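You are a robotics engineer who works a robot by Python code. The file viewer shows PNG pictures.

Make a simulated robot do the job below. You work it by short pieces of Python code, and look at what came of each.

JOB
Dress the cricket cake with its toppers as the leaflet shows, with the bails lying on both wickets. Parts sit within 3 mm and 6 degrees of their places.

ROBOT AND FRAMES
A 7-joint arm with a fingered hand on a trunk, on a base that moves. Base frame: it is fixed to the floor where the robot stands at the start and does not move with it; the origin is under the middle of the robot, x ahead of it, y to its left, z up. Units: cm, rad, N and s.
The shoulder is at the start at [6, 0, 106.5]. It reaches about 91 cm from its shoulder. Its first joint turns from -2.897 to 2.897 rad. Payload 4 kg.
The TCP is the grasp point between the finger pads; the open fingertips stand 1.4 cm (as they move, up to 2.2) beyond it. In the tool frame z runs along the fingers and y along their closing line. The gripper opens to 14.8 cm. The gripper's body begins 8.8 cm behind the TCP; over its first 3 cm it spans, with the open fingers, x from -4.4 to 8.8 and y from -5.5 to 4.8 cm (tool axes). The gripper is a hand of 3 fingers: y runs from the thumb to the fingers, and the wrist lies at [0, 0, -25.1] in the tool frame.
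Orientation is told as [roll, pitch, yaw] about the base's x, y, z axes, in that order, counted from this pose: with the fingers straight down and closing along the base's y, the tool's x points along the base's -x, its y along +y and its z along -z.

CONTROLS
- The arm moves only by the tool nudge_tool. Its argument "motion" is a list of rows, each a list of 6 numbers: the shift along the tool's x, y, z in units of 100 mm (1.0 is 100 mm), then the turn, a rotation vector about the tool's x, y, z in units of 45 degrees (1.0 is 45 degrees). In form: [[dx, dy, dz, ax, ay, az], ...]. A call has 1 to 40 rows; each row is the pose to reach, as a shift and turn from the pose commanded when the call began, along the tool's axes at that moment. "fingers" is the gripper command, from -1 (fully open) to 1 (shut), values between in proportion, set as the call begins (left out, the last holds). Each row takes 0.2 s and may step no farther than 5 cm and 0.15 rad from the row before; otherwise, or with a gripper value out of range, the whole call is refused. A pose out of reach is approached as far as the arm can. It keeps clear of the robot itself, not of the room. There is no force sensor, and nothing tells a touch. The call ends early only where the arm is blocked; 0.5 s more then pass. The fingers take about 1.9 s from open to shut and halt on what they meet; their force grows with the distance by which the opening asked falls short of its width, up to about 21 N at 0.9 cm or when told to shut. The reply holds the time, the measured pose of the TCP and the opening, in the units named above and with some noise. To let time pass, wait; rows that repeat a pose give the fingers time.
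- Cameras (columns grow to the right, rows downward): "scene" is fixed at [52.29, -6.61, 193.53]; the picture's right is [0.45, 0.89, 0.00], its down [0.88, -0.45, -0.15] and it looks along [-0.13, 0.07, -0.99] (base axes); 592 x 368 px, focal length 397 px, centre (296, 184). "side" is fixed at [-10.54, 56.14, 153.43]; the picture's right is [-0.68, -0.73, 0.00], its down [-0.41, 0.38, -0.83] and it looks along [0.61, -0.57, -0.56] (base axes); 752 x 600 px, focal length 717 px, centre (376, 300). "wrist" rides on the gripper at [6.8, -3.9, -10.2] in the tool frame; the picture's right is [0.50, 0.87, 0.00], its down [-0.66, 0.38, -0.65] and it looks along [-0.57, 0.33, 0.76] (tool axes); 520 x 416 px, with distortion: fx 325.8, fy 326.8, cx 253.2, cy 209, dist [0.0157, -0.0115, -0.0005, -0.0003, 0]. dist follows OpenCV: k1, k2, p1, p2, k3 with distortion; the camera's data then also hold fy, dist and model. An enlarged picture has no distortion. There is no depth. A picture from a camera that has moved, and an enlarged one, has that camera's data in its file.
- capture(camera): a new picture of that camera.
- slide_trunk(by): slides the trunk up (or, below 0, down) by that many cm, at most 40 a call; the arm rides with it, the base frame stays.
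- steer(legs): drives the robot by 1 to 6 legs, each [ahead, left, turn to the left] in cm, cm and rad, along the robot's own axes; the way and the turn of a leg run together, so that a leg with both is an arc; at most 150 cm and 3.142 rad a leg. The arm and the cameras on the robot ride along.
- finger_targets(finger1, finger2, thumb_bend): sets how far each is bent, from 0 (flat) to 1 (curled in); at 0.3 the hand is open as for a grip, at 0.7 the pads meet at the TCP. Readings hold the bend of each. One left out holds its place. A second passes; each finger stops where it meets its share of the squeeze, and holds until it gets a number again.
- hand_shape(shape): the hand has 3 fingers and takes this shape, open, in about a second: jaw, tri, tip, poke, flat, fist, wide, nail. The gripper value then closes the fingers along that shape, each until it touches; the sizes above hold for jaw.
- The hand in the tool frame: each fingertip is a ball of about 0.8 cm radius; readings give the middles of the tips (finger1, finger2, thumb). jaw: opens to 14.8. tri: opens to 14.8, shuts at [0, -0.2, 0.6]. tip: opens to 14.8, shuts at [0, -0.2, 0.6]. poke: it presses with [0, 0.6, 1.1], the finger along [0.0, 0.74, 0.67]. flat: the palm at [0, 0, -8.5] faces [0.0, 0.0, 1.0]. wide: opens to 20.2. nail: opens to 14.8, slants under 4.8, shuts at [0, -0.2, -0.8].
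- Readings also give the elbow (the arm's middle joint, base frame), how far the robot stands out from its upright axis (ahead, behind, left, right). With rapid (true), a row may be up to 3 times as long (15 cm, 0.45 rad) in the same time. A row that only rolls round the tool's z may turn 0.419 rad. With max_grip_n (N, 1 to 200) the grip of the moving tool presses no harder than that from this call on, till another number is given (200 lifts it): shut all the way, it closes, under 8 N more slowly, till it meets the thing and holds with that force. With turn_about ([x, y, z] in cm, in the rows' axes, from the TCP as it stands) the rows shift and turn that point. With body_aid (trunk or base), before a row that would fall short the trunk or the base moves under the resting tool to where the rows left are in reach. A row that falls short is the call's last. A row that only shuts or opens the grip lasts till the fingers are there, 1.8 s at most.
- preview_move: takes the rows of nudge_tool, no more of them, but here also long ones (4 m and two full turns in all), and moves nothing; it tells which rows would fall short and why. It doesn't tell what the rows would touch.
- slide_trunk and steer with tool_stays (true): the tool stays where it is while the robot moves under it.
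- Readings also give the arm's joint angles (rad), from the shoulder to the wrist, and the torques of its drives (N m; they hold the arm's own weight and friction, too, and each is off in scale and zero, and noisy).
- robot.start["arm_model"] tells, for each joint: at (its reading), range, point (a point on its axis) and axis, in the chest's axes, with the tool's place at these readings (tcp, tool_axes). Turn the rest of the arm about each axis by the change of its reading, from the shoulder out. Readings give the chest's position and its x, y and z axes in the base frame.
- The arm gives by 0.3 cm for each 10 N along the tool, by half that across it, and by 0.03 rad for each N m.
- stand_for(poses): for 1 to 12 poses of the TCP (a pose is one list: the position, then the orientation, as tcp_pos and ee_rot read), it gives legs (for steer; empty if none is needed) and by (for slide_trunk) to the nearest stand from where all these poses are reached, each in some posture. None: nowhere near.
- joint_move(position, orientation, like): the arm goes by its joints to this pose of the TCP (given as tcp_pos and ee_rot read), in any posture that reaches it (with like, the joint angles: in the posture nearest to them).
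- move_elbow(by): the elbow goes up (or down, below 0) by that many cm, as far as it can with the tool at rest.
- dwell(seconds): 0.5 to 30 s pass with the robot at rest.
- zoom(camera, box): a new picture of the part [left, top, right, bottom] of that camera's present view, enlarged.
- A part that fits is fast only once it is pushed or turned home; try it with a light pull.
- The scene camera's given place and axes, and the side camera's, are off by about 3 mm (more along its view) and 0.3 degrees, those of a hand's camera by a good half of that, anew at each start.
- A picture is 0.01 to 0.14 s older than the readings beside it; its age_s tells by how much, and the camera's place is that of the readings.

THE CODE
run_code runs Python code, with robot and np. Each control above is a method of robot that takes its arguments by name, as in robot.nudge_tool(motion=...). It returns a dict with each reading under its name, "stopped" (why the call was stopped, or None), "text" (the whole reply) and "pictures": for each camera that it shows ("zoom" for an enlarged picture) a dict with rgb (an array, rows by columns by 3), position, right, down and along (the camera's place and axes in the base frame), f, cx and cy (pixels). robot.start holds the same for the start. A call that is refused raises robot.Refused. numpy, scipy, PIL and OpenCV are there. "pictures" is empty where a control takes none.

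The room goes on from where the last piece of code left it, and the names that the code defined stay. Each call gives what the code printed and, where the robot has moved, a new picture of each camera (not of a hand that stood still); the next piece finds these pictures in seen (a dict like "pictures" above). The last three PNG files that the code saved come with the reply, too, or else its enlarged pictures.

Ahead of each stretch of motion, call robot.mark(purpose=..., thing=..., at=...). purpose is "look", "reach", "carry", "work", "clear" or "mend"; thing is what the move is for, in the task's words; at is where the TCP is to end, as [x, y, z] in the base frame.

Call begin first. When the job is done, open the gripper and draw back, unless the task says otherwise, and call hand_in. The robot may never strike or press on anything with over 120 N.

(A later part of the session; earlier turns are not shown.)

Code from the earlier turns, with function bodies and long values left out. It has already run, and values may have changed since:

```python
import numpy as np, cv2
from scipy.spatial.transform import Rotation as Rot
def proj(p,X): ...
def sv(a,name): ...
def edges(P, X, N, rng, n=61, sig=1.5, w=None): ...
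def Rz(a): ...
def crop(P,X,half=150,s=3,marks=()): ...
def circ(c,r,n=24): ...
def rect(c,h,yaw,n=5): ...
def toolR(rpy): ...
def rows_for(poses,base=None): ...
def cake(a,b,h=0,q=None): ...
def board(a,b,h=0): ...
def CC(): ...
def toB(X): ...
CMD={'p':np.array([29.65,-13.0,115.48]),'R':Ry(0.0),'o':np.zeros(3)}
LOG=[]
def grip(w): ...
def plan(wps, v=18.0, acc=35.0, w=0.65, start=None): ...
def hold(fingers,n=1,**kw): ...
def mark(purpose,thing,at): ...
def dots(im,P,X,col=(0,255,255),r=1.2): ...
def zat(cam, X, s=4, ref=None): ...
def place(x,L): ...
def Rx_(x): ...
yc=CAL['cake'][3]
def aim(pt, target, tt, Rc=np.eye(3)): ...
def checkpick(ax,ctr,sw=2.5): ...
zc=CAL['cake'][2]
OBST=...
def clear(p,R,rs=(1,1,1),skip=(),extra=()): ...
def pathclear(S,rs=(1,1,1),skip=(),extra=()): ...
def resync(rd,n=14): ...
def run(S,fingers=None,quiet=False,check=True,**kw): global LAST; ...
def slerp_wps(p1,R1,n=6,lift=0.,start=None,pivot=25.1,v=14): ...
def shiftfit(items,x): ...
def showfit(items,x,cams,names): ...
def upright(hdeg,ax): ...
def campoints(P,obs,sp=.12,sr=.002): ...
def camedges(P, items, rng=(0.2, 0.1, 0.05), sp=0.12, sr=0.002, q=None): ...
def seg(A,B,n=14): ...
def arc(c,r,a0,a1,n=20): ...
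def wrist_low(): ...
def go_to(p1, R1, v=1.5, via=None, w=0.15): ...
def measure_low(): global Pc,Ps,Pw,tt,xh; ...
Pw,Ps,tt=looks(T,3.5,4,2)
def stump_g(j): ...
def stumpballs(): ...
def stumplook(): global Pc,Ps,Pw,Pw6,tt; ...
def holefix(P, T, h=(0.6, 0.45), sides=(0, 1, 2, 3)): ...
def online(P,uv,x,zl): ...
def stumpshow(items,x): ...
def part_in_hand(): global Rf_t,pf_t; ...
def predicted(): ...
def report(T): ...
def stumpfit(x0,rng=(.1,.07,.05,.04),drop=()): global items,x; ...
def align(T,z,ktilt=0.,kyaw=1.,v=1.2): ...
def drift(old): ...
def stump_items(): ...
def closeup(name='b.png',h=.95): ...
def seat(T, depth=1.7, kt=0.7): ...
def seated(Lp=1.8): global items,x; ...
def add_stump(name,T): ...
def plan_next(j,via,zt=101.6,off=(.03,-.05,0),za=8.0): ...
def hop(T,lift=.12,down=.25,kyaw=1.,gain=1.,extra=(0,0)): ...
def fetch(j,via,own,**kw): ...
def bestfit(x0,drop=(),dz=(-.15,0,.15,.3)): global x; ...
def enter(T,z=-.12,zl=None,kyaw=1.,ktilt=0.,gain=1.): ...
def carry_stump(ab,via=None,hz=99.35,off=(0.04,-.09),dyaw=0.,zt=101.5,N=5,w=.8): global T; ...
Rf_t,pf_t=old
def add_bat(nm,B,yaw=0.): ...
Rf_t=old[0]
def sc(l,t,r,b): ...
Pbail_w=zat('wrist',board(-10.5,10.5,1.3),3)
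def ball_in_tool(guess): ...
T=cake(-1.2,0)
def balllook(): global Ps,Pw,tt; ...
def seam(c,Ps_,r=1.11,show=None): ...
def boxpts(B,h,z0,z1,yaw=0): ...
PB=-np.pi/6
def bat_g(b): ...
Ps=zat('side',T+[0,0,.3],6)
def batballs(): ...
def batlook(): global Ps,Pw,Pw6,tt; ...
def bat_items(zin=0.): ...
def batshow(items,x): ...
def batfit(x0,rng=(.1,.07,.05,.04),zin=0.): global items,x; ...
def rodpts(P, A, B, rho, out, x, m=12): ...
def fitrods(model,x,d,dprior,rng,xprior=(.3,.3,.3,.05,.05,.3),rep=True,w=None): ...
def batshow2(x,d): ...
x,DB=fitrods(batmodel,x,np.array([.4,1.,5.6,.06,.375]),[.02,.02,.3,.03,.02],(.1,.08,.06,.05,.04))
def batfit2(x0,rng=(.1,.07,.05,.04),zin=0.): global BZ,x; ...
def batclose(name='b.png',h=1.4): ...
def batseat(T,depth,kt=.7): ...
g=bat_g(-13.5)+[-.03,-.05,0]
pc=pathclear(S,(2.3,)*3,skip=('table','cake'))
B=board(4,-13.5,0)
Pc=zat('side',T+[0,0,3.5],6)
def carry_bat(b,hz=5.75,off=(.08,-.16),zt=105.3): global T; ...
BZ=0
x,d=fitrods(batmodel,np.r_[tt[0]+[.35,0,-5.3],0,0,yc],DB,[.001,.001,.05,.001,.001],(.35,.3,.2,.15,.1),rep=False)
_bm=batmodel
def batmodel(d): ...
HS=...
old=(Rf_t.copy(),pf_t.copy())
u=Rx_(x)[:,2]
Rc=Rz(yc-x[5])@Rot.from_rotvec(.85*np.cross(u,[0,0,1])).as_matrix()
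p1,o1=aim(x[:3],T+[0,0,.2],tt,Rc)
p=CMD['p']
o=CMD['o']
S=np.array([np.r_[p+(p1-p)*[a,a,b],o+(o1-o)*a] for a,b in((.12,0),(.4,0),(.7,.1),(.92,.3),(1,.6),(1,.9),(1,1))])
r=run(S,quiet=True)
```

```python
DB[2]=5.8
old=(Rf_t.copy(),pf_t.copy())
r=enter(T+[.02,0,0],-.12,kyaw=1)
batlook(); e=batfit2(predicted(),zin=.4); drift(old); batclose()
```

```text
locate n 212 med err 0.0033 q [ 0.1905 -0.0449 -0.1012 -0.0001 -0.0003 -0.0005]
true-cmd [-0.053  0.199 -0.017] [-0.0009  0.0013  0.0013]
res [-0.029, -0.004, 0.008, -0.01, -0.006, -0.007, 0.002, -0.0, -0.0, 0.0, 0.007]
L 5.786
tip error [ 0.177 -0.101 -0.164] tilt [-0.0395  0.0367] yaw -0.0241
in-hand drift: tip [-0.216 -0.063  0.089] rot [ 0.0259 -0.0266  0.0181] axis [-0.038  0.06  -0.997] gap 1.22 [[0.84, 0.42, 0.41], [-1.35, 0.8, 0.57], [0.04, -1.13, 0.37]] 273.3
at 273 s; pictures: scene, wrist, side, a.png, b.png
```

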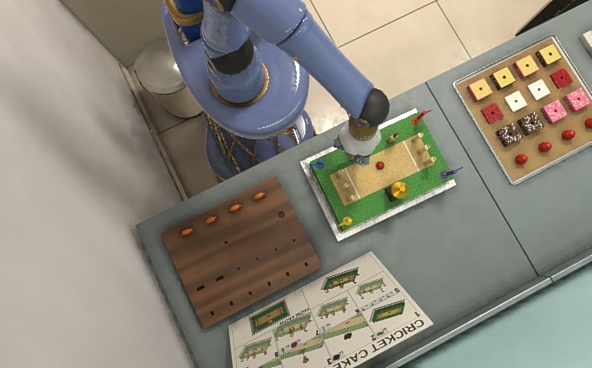

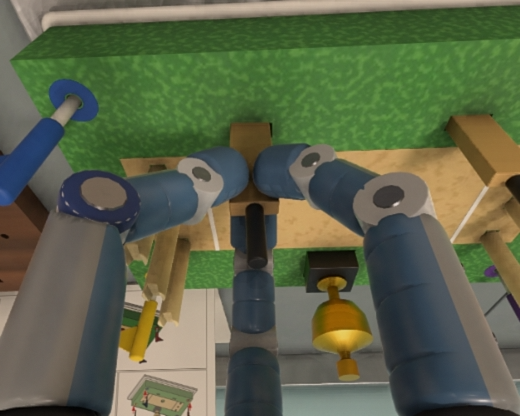

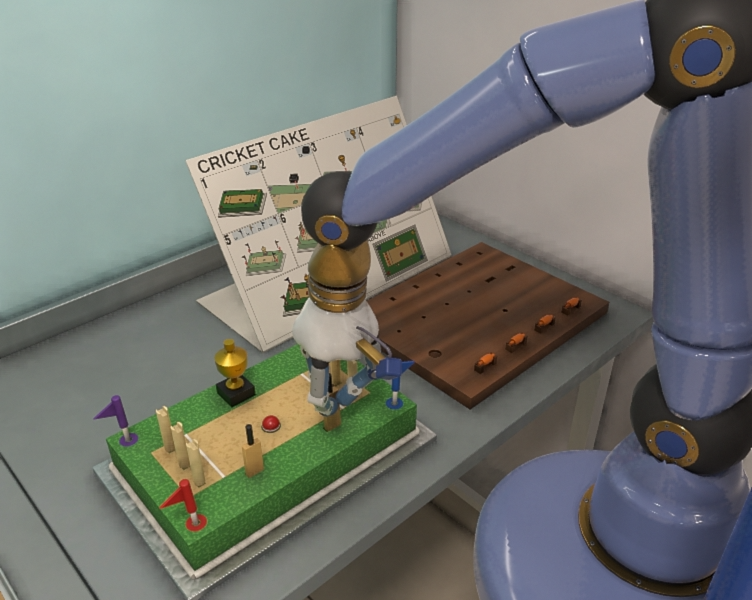

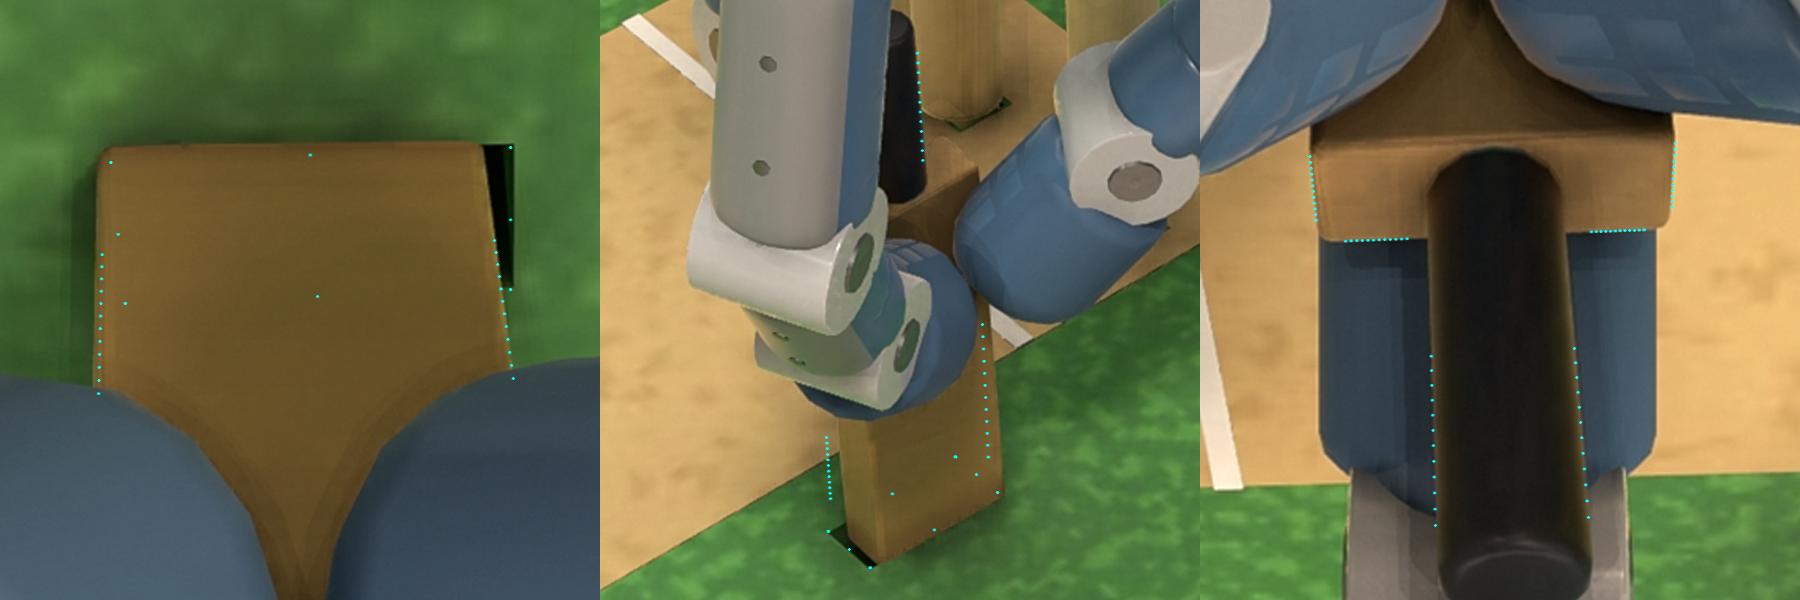

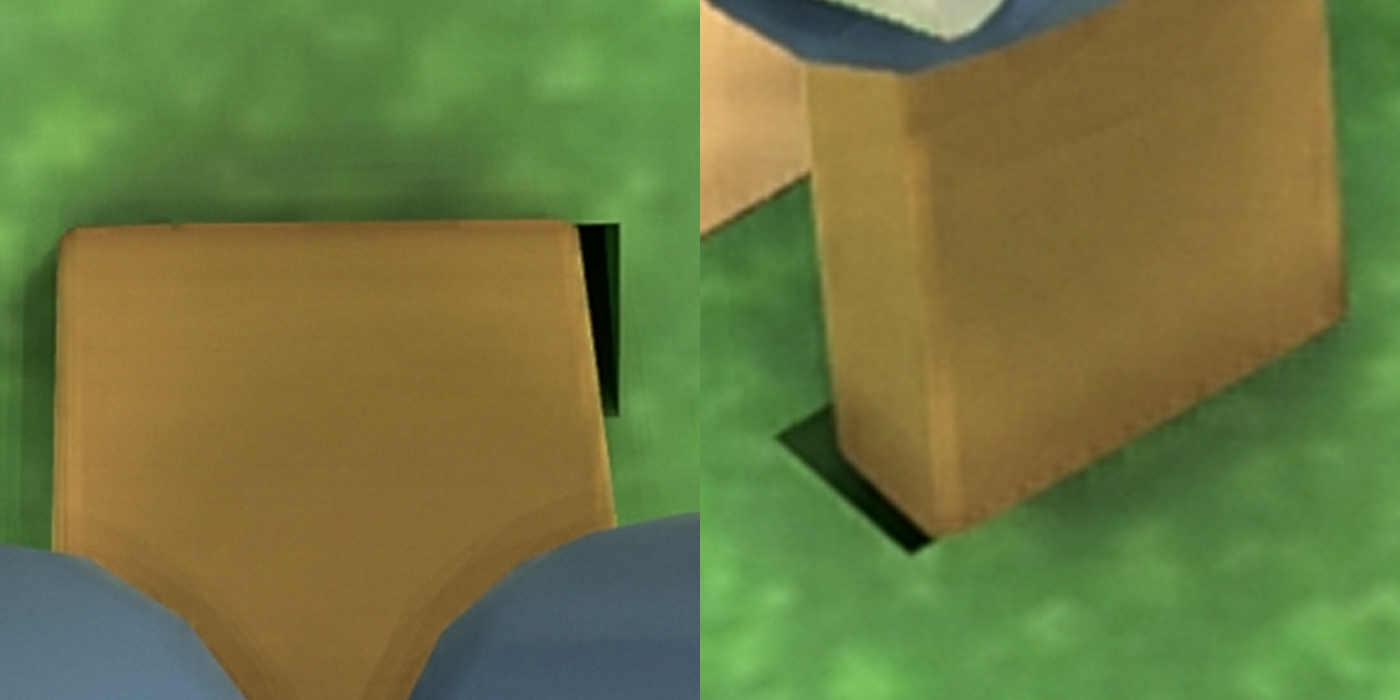

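```python
x0=np.r_[T+[-.1,-.11,0],-.037,.0,yc]
e=batfit2(x0,rng=(.15,.1,.07,.05,.04)); drift(old)
```

```text
res [0.004, 0.007, -0.007, 0.001, -0.001, -0.007, 0.007, 0.0, -0.004, -0.001, -0.003, 0.002, 0.004, 0.003]
L 5.77
tip error [-0.112 -0.117 -0.081] tilt [-0.0005  0.0384] yaw -0.0356
in-hand drift: tip [ 0.01  -0.226 -0.024] rot [0.0502 0.0039 0.0284] axis [-0.069  0.084 -0.994] gap 1.22 [[0.84, 0.42, 0.41], [-1.35, 0.8, 0.57], [0.04, -1.13, 0.37]] 273.3
at 273 s; pictures: a.png
```

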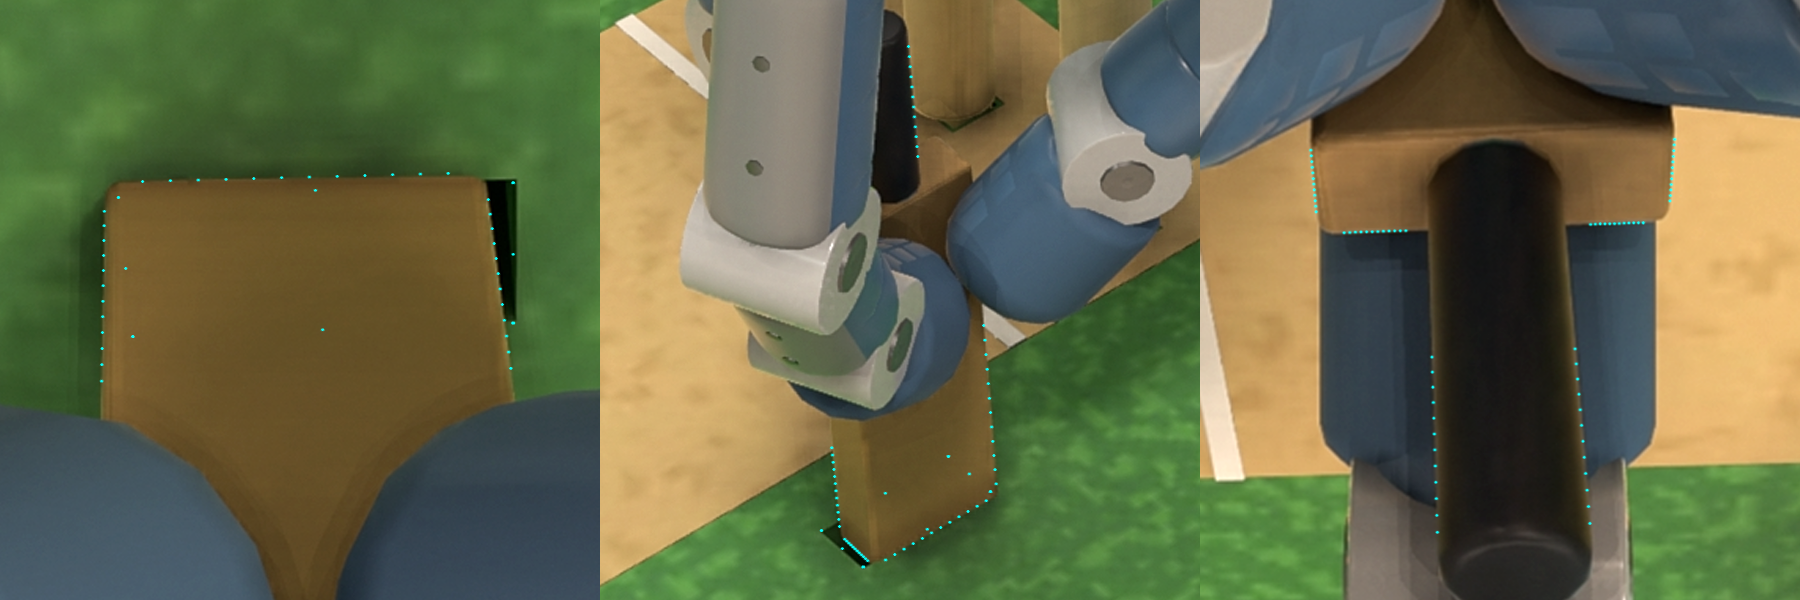

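```python
old=(Rf_t.copy(),pf_t.copy())
r=hop(T,.2,.14,kyaw=.7,gain=.9)
batlook(); e=batfit2(predicted(),rng=(.15,.1,.07,.05,.04),zin=.4); drift(old); batclose()
```

```text
locate n 207 med err 0.0026 q [-0.0126 -0.0391 -0.0063 -0.0011 -0.0004 -0.0007]
true-cmd [-0.033  0.175  0.03 ] [-0.0014  0.0016 -0.    ]
res [-0.0, -0.0, -0.003, -0.001, -0.001, 0.002, -0.001, -0.001, 0.0, 0.005, 0.002]
L 5.793
tip error [ 0.052  0.067 -0.205] tilt [-0.0151  0.0144] yaw 0.0094
in-hand drift: tip [0.02  0.11  0.035] rot [-0.0295  0.0029 -0.0189] axis [-0.071  0.056 -0.996] gap 1.13 [[0.84, 0.42, 0.41], [-1.31, 0.71, 0.61], [-0.02, -1.1, 0.5]] 274.6
at 275 s; pictures: scene, wrist, side, a.png, b.png
```

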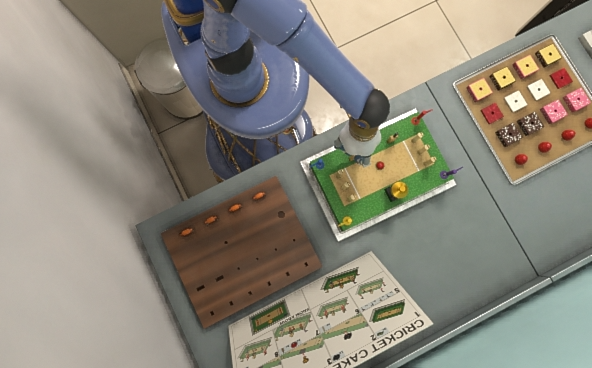

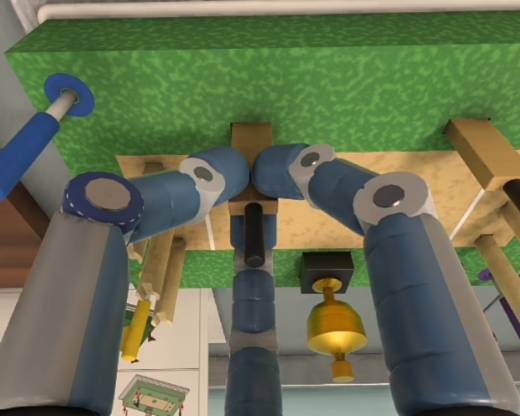

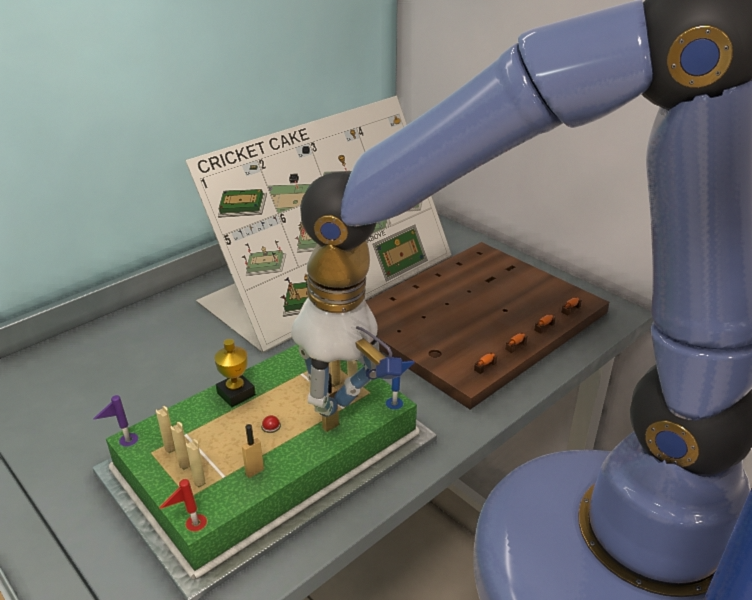

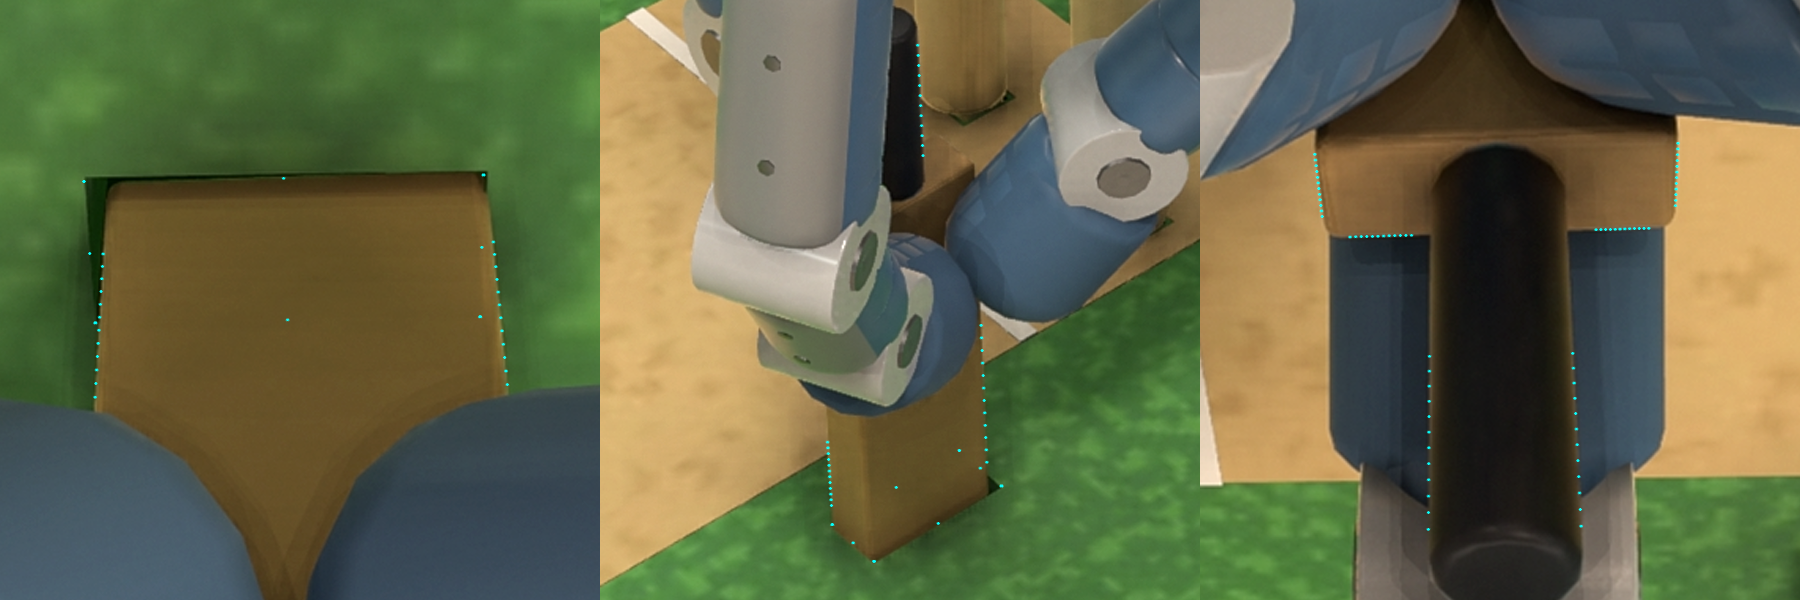

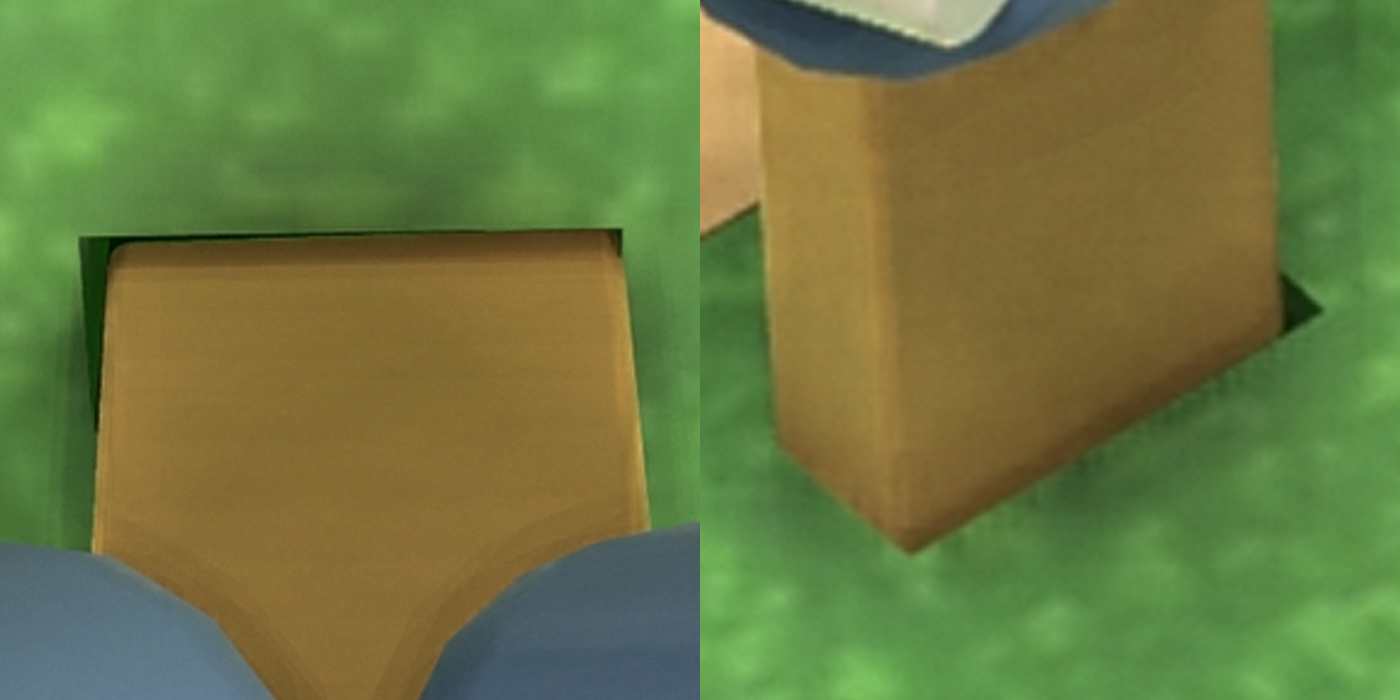

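```python
old=(Rf_t.copy(),pf_t.copy())
r=batseat(T,1.28); print(r['joint torques'])
batlook(); e=batfit2(predicted(),zin=1.4); drift(old); batclose()
```

```text
[0.06, -9.36, 0.29, -7.0, -0.01, -0.12, 0.03]
locate n 198 med err 0.0034 q [-0.0027 -0.0639 -0.0864 -0.0018 -0.0022 -0.0006]
true-cmd [-0.09   0.154  0.002] [-0.0013  0.0015 -0.    ]
res [-0.002, -0.0, -0.005, -0.002, -0.001, 0.004, -0.0, -0.001, 0.001, 0.006, 0.0]
L 5.797
tip error [ 0.005  0.052 -1.322] tilt [-0.0038 -0.002 ] yaw 0.0022
in-hand drift: tip [0.059 0.083 0.012] rot [-0.0069  0.018   0.0086] axis [-0.089  0.048 -0.995] gap 1.03 [[0.77, 0.45, 0.39], [-1.22, 0.8, 0.59], [-0.04, -1.02, 0.5]] 275.9
at 276 s; pictures: scene, wrist, side, a.png, b.png
```

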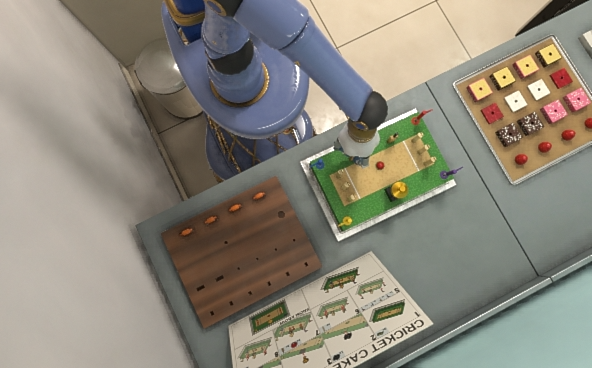

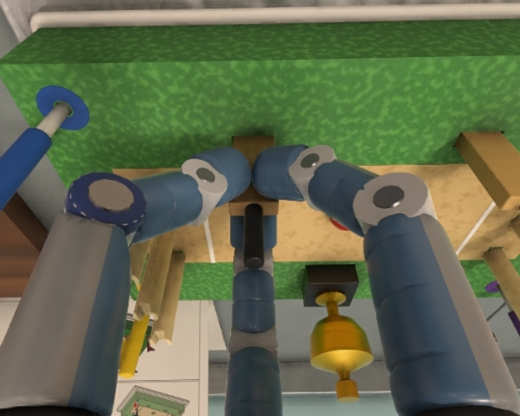

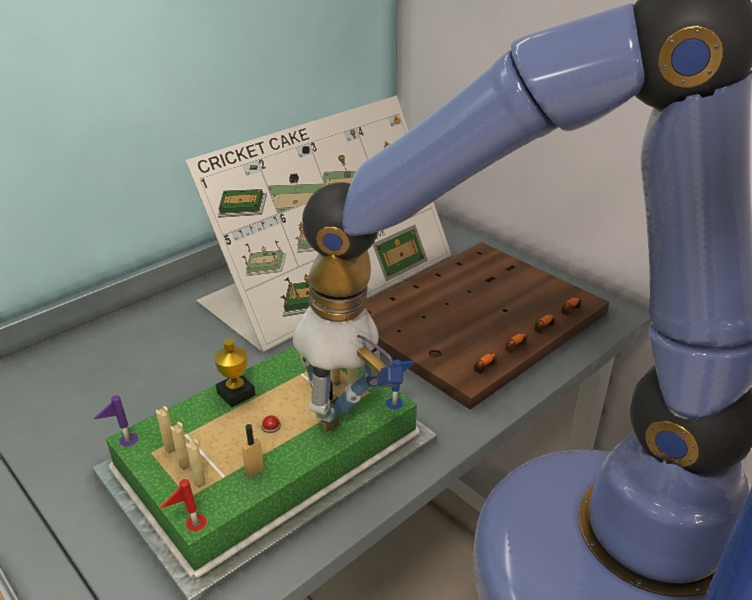

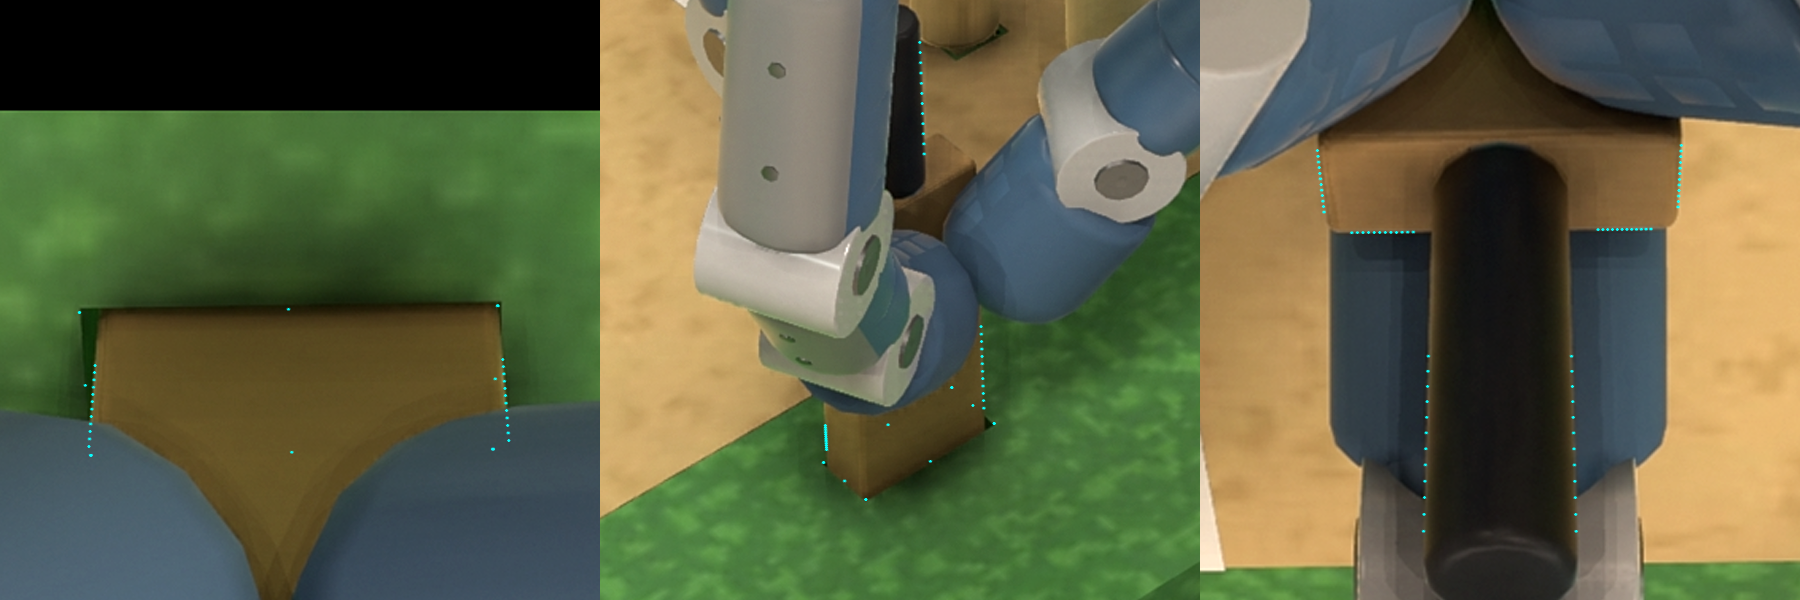

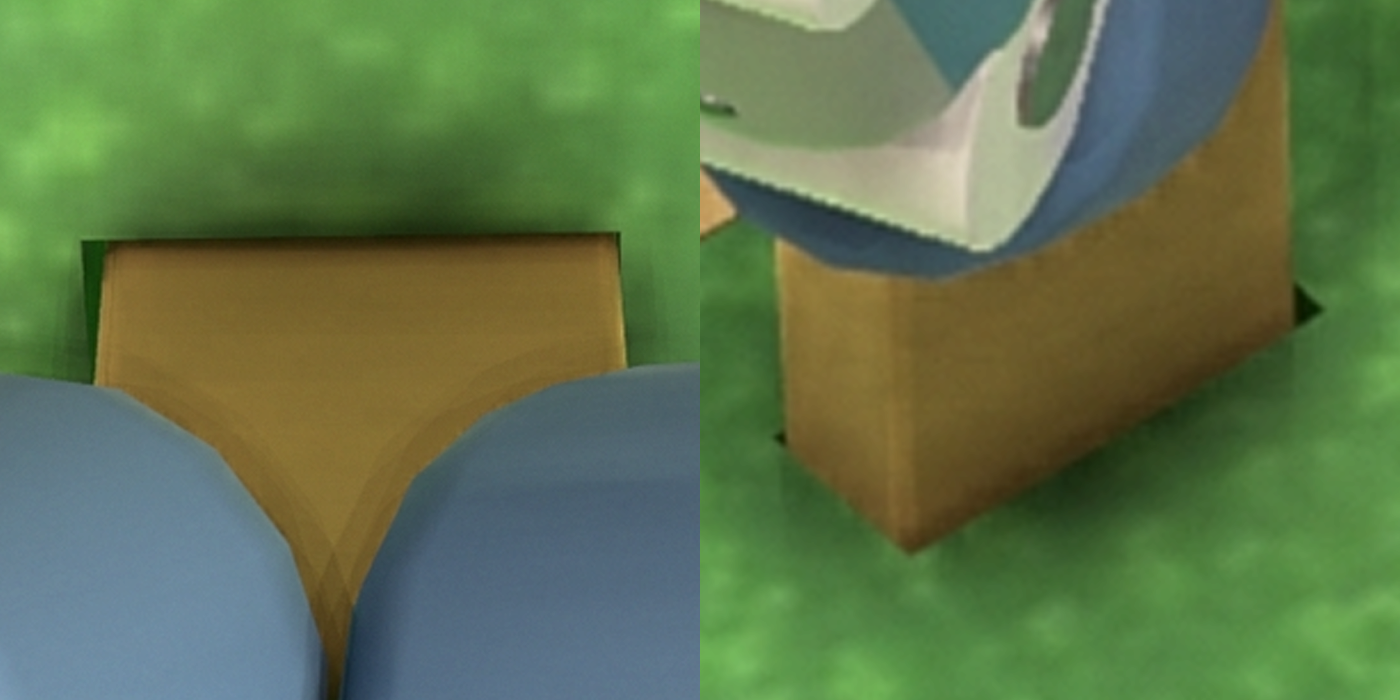

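```python
add_bat('cb1',T,yc)
BB=[10.5,3.5,-3.5,-10.5]
Pb=zat('side',board(-10.5,7,1.3),6); Pb2=zat('scene',board(-10.5,7,1.3),6)
ims=[]
for P in (Pb,Pb2):
    c=board(-10.5,10.5,1.1); hf=2.2*P['f']/np.linalg.norm(c-P['position'])
    ims.append(cv2.resize(crop(P,c,hf,400/hf,[]),(800,800),interpolation=cv2.INTER_CUBIC))
sv(np.hstack(ims)*1.4,'a.png')
for l in LOG:
    r=l['r']
    if 95<r['clock']<136: print(r['clock'],l['cmd'].round(2),r['finger_gap'],r['bend'],r['fingertips'])
```

```text
95.9 [53.23 51.38 90.14  0.    0.51 -1.66] 2.08 [0.69, 0.69, 0.58] [[0.83, 0.51, 0.61], [-0.87, 0.54, 0.62], [0.03, -2.95, 0.63]]
98.1 [53.23 51.18 88.03  0.    0.51 -1.66] 2.08 [0.69, 0.69, 0.58] [[0.83, 0.51, 0.61], [-0.87, 0.54, 0.62], [0.03, -2.95, 0.63]]
101.8 [53.23 49.18 94.03  0.    0.51 -1.66] 0.6 [0.69, 0.69, 0.67] [[0.83, 0.51, 0.61], [-0.87, 0.54, 0.62], [-0.07, -1.43, 0.67]]
104.7 [53.72 50.44 89.6   0.    0.3  -2.22] 1.61 [0.7, 0.7, 0.6] [[0.85, 0.37, 0.57], [-0.78, 0.43, 0.64], [-0.02, -2.6, 0.59]]
106.6 [54.55 49.88 87.77  0.    0.3  -2.22] 1.61 [0.7, 0.7, 0.6] [[0.85, 0.37, 0.57], [-0.78, 0.43, 0.64], [-0.02, -2.6, 0.59]]
107.6 [54.32 49.64 87.73  0.    0.3  -2.34] 1.61 [0.69, 0.7, 0.6] [[0.85, 0.37, 0.57], [-0.67, 0.33, 0.58], [-0.02, -2.6, 0.59]]
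112.1 [52.32 47.64 94.73  0.    0.3  -2.34] 0.6 [0.7, 0.69, 0.68] [[0.71, 0.61, 0.57], [-0.7, 0.73, 0.56], [0.03, -1.49, 0.67]]
117.5 [54.31 36.58 98.57 -0.01 -1.43 -0.8 ] 0.56 [0.7, 0.69, 0.68] [[0.71, 0.61, 0.57], [-0.7, 0.73, 0.56], [0.03, -1.49, 0.67]]
118.4 [54.03 36.92 97.8  -0.11 -1.38 -0.7 ] 0.56 [0.7, 0.69, 0.68] [[0.71, 0.61, 0.57], [-0.7, 0.73, 0.56], [0.03, -1.49, 0.67]]
120.1 [53.9  36.94 97.1  -0.11 -1.38 -0.7 ] 0.53 [0.7, 0.69, 0.68] [[0.71, 0.61, 0.57], [-0.7, 0.73, 0.56], [0.03, -1.49, 0.67]]
121.6 [53.9  36.94 95.85 -0.11 -1.38 -0.7 ] 0.54 [0.7, 0.69, 0.68] [[0.71, 0.61, 0.57], [-0.7, 0.73, 0.56], [0.03, -1.49, 0.67]]
123.0 [53.9  36.94 95.85 -0.11 -1.38 -0.7 ] 2.57 [0.63, 0.63, 0.63] [[1.83, 0.97, 0.6], [-1.78, 1.07, 0.59], [0.03, -2.09, 0.57]]
127.2 [ 54.34  35.85 101.14   0.     0.     0.06] 2.58 [0.63, 0.63, 0.63] [[1.83, 0.97, 0.6], [-1.78, 1.07, 0.59], [0.03, -2.09, 0.57]]
128.7 [54.63 35.8  96.14  0.    0.    0.02] 2.58 [0.63, 0.63, 0.63] [[1.83, 0.97, 0.6], [-1.78, 1.07, 0.59], [0.03, -2.09, 0.57]]
129.7 [54.63 35.8  96.14  0.    0.    0.02] 0.86 [0.68, 0.69, 0.68] [[1.04, 0.61, 0.49], [-0.92, 0.63, 0.46], [0.0, -0.98, 0.53]]
133.5 [54.49 35.89 96.14  0.    0.   -2.14] 0.87 [0.68, 0.69, 0.68] [[1.04, 0.61, 0.49], [-0.92, 0.63, 0.46], [0.0, -0.98, 0.53]]
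134.8 [54.49 35.89 96.14  0.    0.   -2.14] 2.67 [0.63, 0.64, 0.63] [[1.79, 0.98, 0.64], [-1.71, 0.97, 0.57], [0.05, -2.01, 0.52]]
at 276 s; pictures: a.png
```

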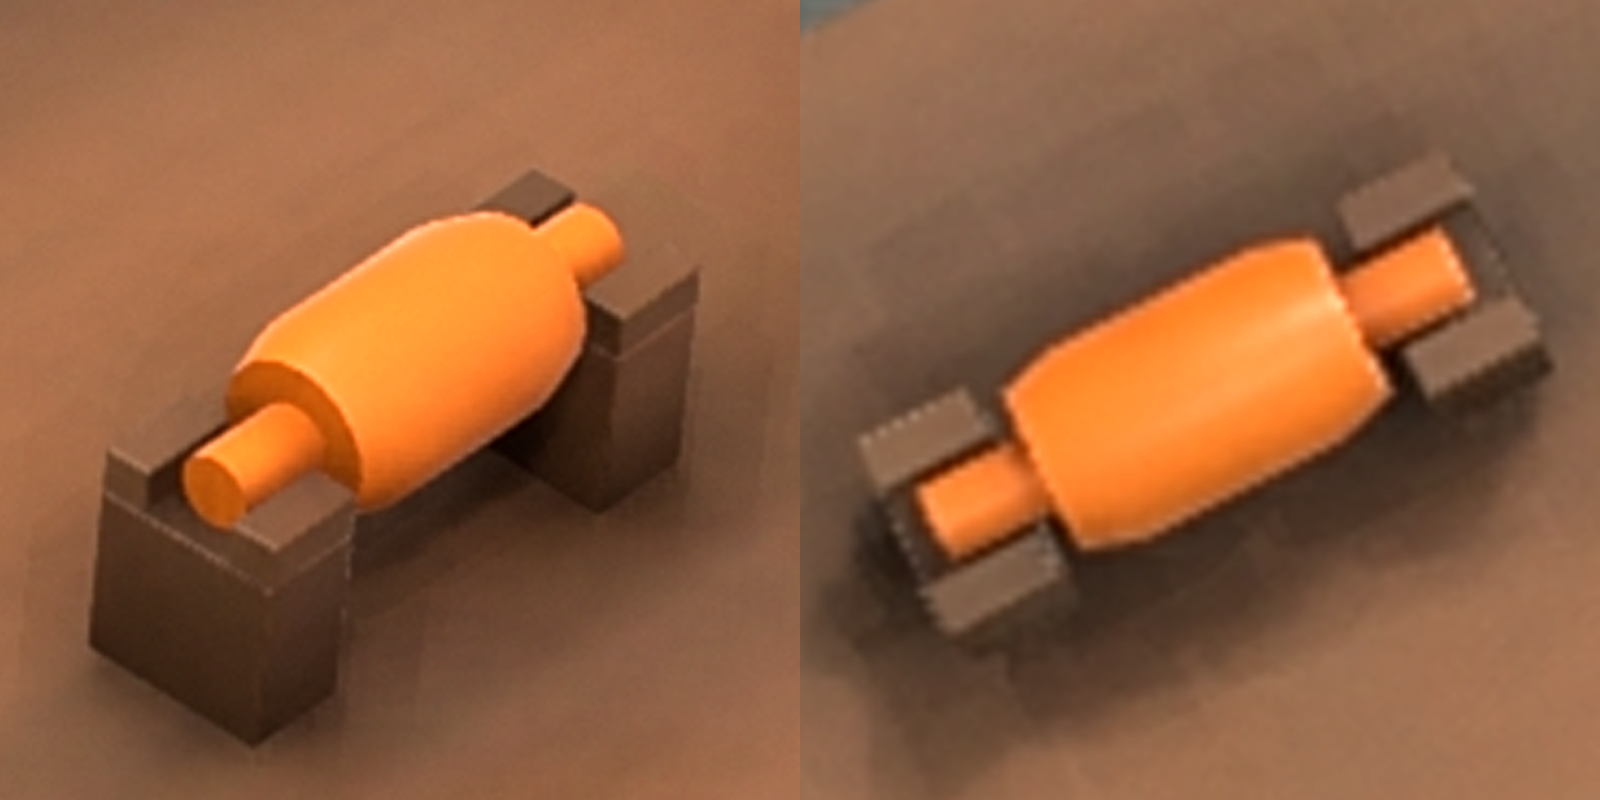

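```python
def ring(x,y,r,n=20):  # bail frame: y along the axis
    th=np.linspace(0,2*np.pi,n,endpoint=False); return place(x,np.c_[r*np.cos(th),np.full(n,y),r*np.sin(th)])
def bailmodel_board(d):
    R,rs=d; I=[]
    for P in BP:
        for s in(1,-1):
            I+=[(P,(0,-.45,0),(0,.45,0),R,s)]
            I+=[(P,(0,1.25,0),(0,1.5,0),rs,s),(P,(0,-1.25,0),(0,-1.5,0),rs,s)] if P is not Pb else []
    return I
BP=[Pb,Pb2]
xb,db=fitrods(bailmodel_board,np.r_[board(-10.5,10.5,1.25),0,0,0],np.array([.6,.23]),[.05,.05],(.12,.08,.05),xprior=(.3,.01,.3,.01,.001,.05)); print(toB(xb[:3]).round(3),xb[3:].round(3),db.round(3))
def cradlepts(b,y0=1.12,y1=1.78,hw=.62,sw=.31,zf=1.0,zt=1.33):
    return np.array([board(-10.5+sx*w,b+sy*y,z) for sx in(1,-1) for sy in(1,-1) for y in(y0,y1) for w,z in((hw,0),(hw,zf),(hw,zt),(sw,zt),(sw,zf))])
ims=[]
for P in (Pb,Pb2,Pbail_w):
    c=board(-10.5,10.5+(1.2 if P is Pbail_w else 0),1.1); hf=(1.2 if P is Pbail_w else 2.2)*P['f']/np.linalg.norm(c-P['position'])
    ims.append(cv2.resize(crop(P,c,hf,330/hf,[cradlepts(10.5)]+[ring(xb,s*y,r_) for s in(1,-1) for y,r_ in((1.6,db[1]),(.95,.48),(.6,db[0]))]),(660,660),interpolation=cv2.INTER_CUBIC))
sv(np.hstack(ims)*1.3,'a.png')
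```

```text
res [-0.001, -0.002, 0.009, -0.002, 0.001, -0.002, 0.001, -0.002]
[-10.507  10.5     1.34 ] [ 0.002 -0.     0.001] [0.583 0.218]
at 276 s; pictures: a.png
```

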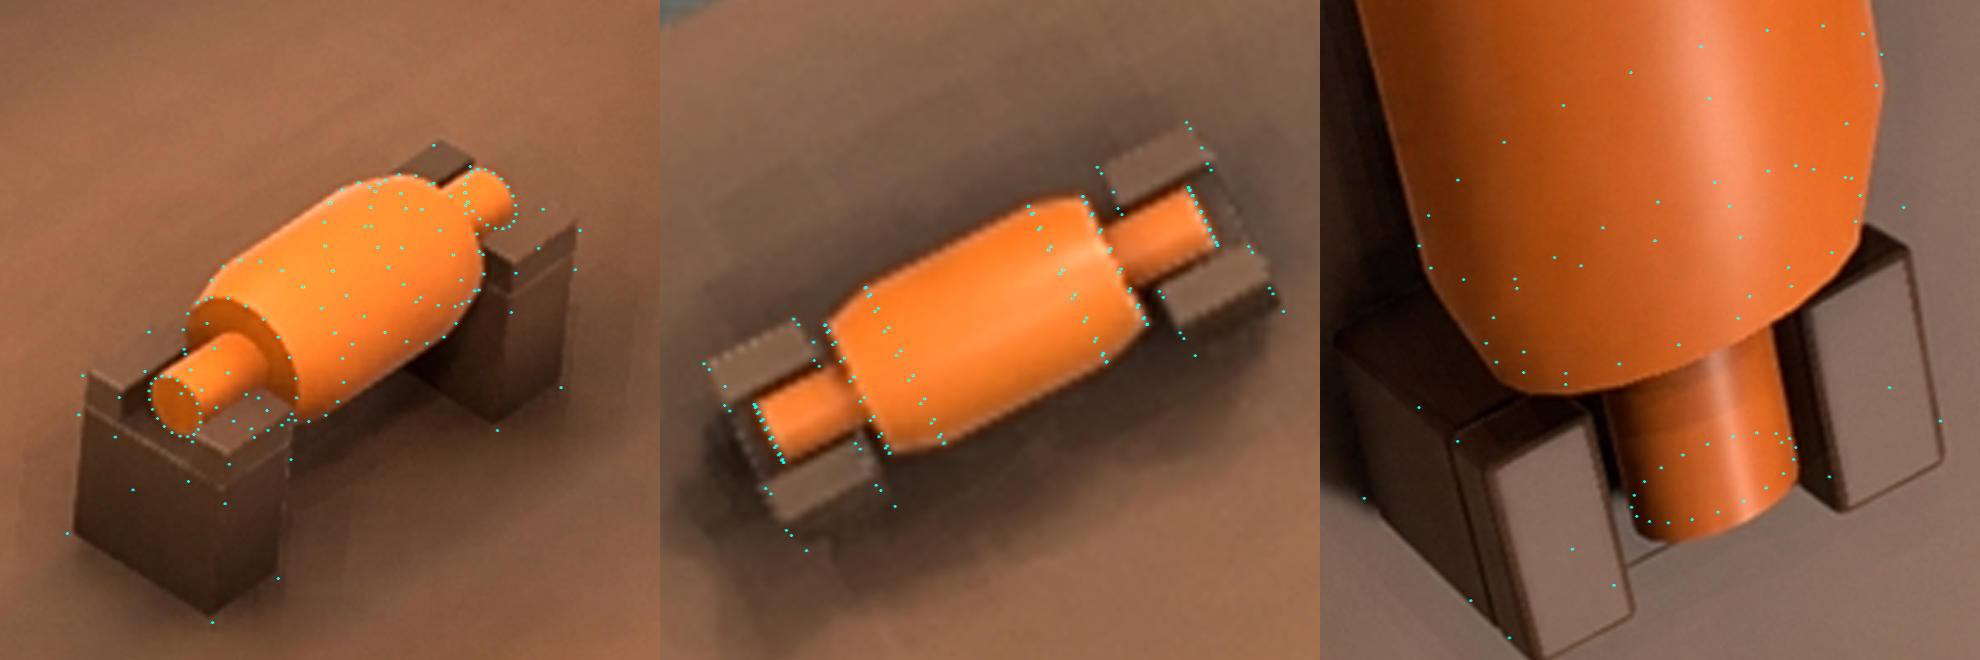

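```python
for j,b in enumerate(BB[1:],1):
    Pb=zat('side',board(-10.5,b,1.3),6); Pb2=zat('scene',board(-10.5,b,1.3),6); BP=[Pb,Pb2]
    xb_,db_=fitrods(bailmodel_board,np.r_[board(-10.5,b,1.33),0,0,0],np.array([.585,.22]),[.01,.01],(.12,.08,.05),xprior=(.3,.01,.3,.01,.001,.05),rep=False)
    c=xb_[:3]; ends=[]
    for s in(1,-1):
        X=place(xb_,np.c_[np.linspace(-.1,.1,7),np.full(7,s*1.6),np.full(7,.15)]); off,_=edges(Pb2,X,np.tile([0,s,0.],(7,1)),.15,w=(-1,0,1)); ends.append(s*np.median(off))
    print(b,toB(c).round(3),xb_[3:].round(3),db_.round(3),'axial',np.round(ends,3))
def bail_g(j,s=.86): return board(-10.5+s,BB[j],1.33+.6)
for j in(0,3):
    g=bail_g(j); S=plan([dict(p=CMD['p']+[0,0,6],o=[0,0,-.6]),dict(p=g+[0,0,8],o=[0,0,-np.pi/2],r=3),dict(p=g)],v=20); print(j,len(S),robot.preview_move(motion=rows_for([(q[:3],toolR(q[3:])) for q in S]))['text'][:300])
for b in(11,-11):
    g=cake(-1.7,b-.86,6.6); S=plan([dict(p=CMD['p']+[0,0,7],o=[0,0,-.6]),dict(p=g+[0,0,4],o=[0,0,-np.pi+yc],r=1),dict(p=g)],v=20,w=.7); print(b,len(S),robot.preview_move(motion=rows_for([(q[:3],toolR(q[3:])) for q in S]))['text'][:300])
P1=zat('side',cake(0,11,4.5),6); P2=zat('scene',cake(0,11,4.5),6)
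def toppts(a,b): return np.array([cake(a+sx*.53,b+sy*.305,5.72) for sx in(1,-1) for sy in(1,-1)]+[cake(a+sx*.44,b+sy*.43,6.17) for sx in(1,-1) for sy in(1,-1)])
ims=[]
for P in(P1,P2):
    c=cake(0,11,6); hf=4.4*P['f']/np.linalg.norm(c-P['position']); ims.append(cv2.resize(crop(P,c,hf,450/hf,[toppts(a,11) for a in(-3.4,0,3.4)]),(900,900)))
sv(np.hstack(ims),'a.png')
```

```text
3.5 [-10.506   3.5     1.335] [ 0.001  0.    -0.002] [0.585 0.229] axial [-0.005 -0.004]
-3.5 [-10.512  -3.5     1.34 ] [ 0.002 -0.     0.002] [0.586 0.223] axial [ 0.005 -0.01 ]
-10.5 [-10.512 -10.5     1.339] [ 0.001 -0.     0.001] [0.588 0.221] axial [-0.009 -0.018]
0 14 every row is in reach
fingertips at the last pose, as now bent (base frame): [[38.6, -8.5, 89.8], [39.0, -10.6, 89.6], [37.2, -9.3, 89.7]]
3 18 every row is in reach
fingertips at the last pose, as now bent (base frame): [[38.6, -29.5, 89.8], [39.0, -31.6, 89.6], [37.2, -30.3, 89.7]]
11 25 every row is in reach
fingertips at the last pose, as now bent (base frame): [[45.4, 32.0, 98.4], [43.3, 31.7, 98.2], [44.6, 33.5, 98.3]]
-11 25 every row is in reach
fingertips at the last pose, as now bent (base frame): [[44.7, 10.1, 98.4], [42.6, 9.7, 98.2], [44.0, 11.5, 98.3]]
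at 276 s; pictures: scene, wrist, side, a.png
```

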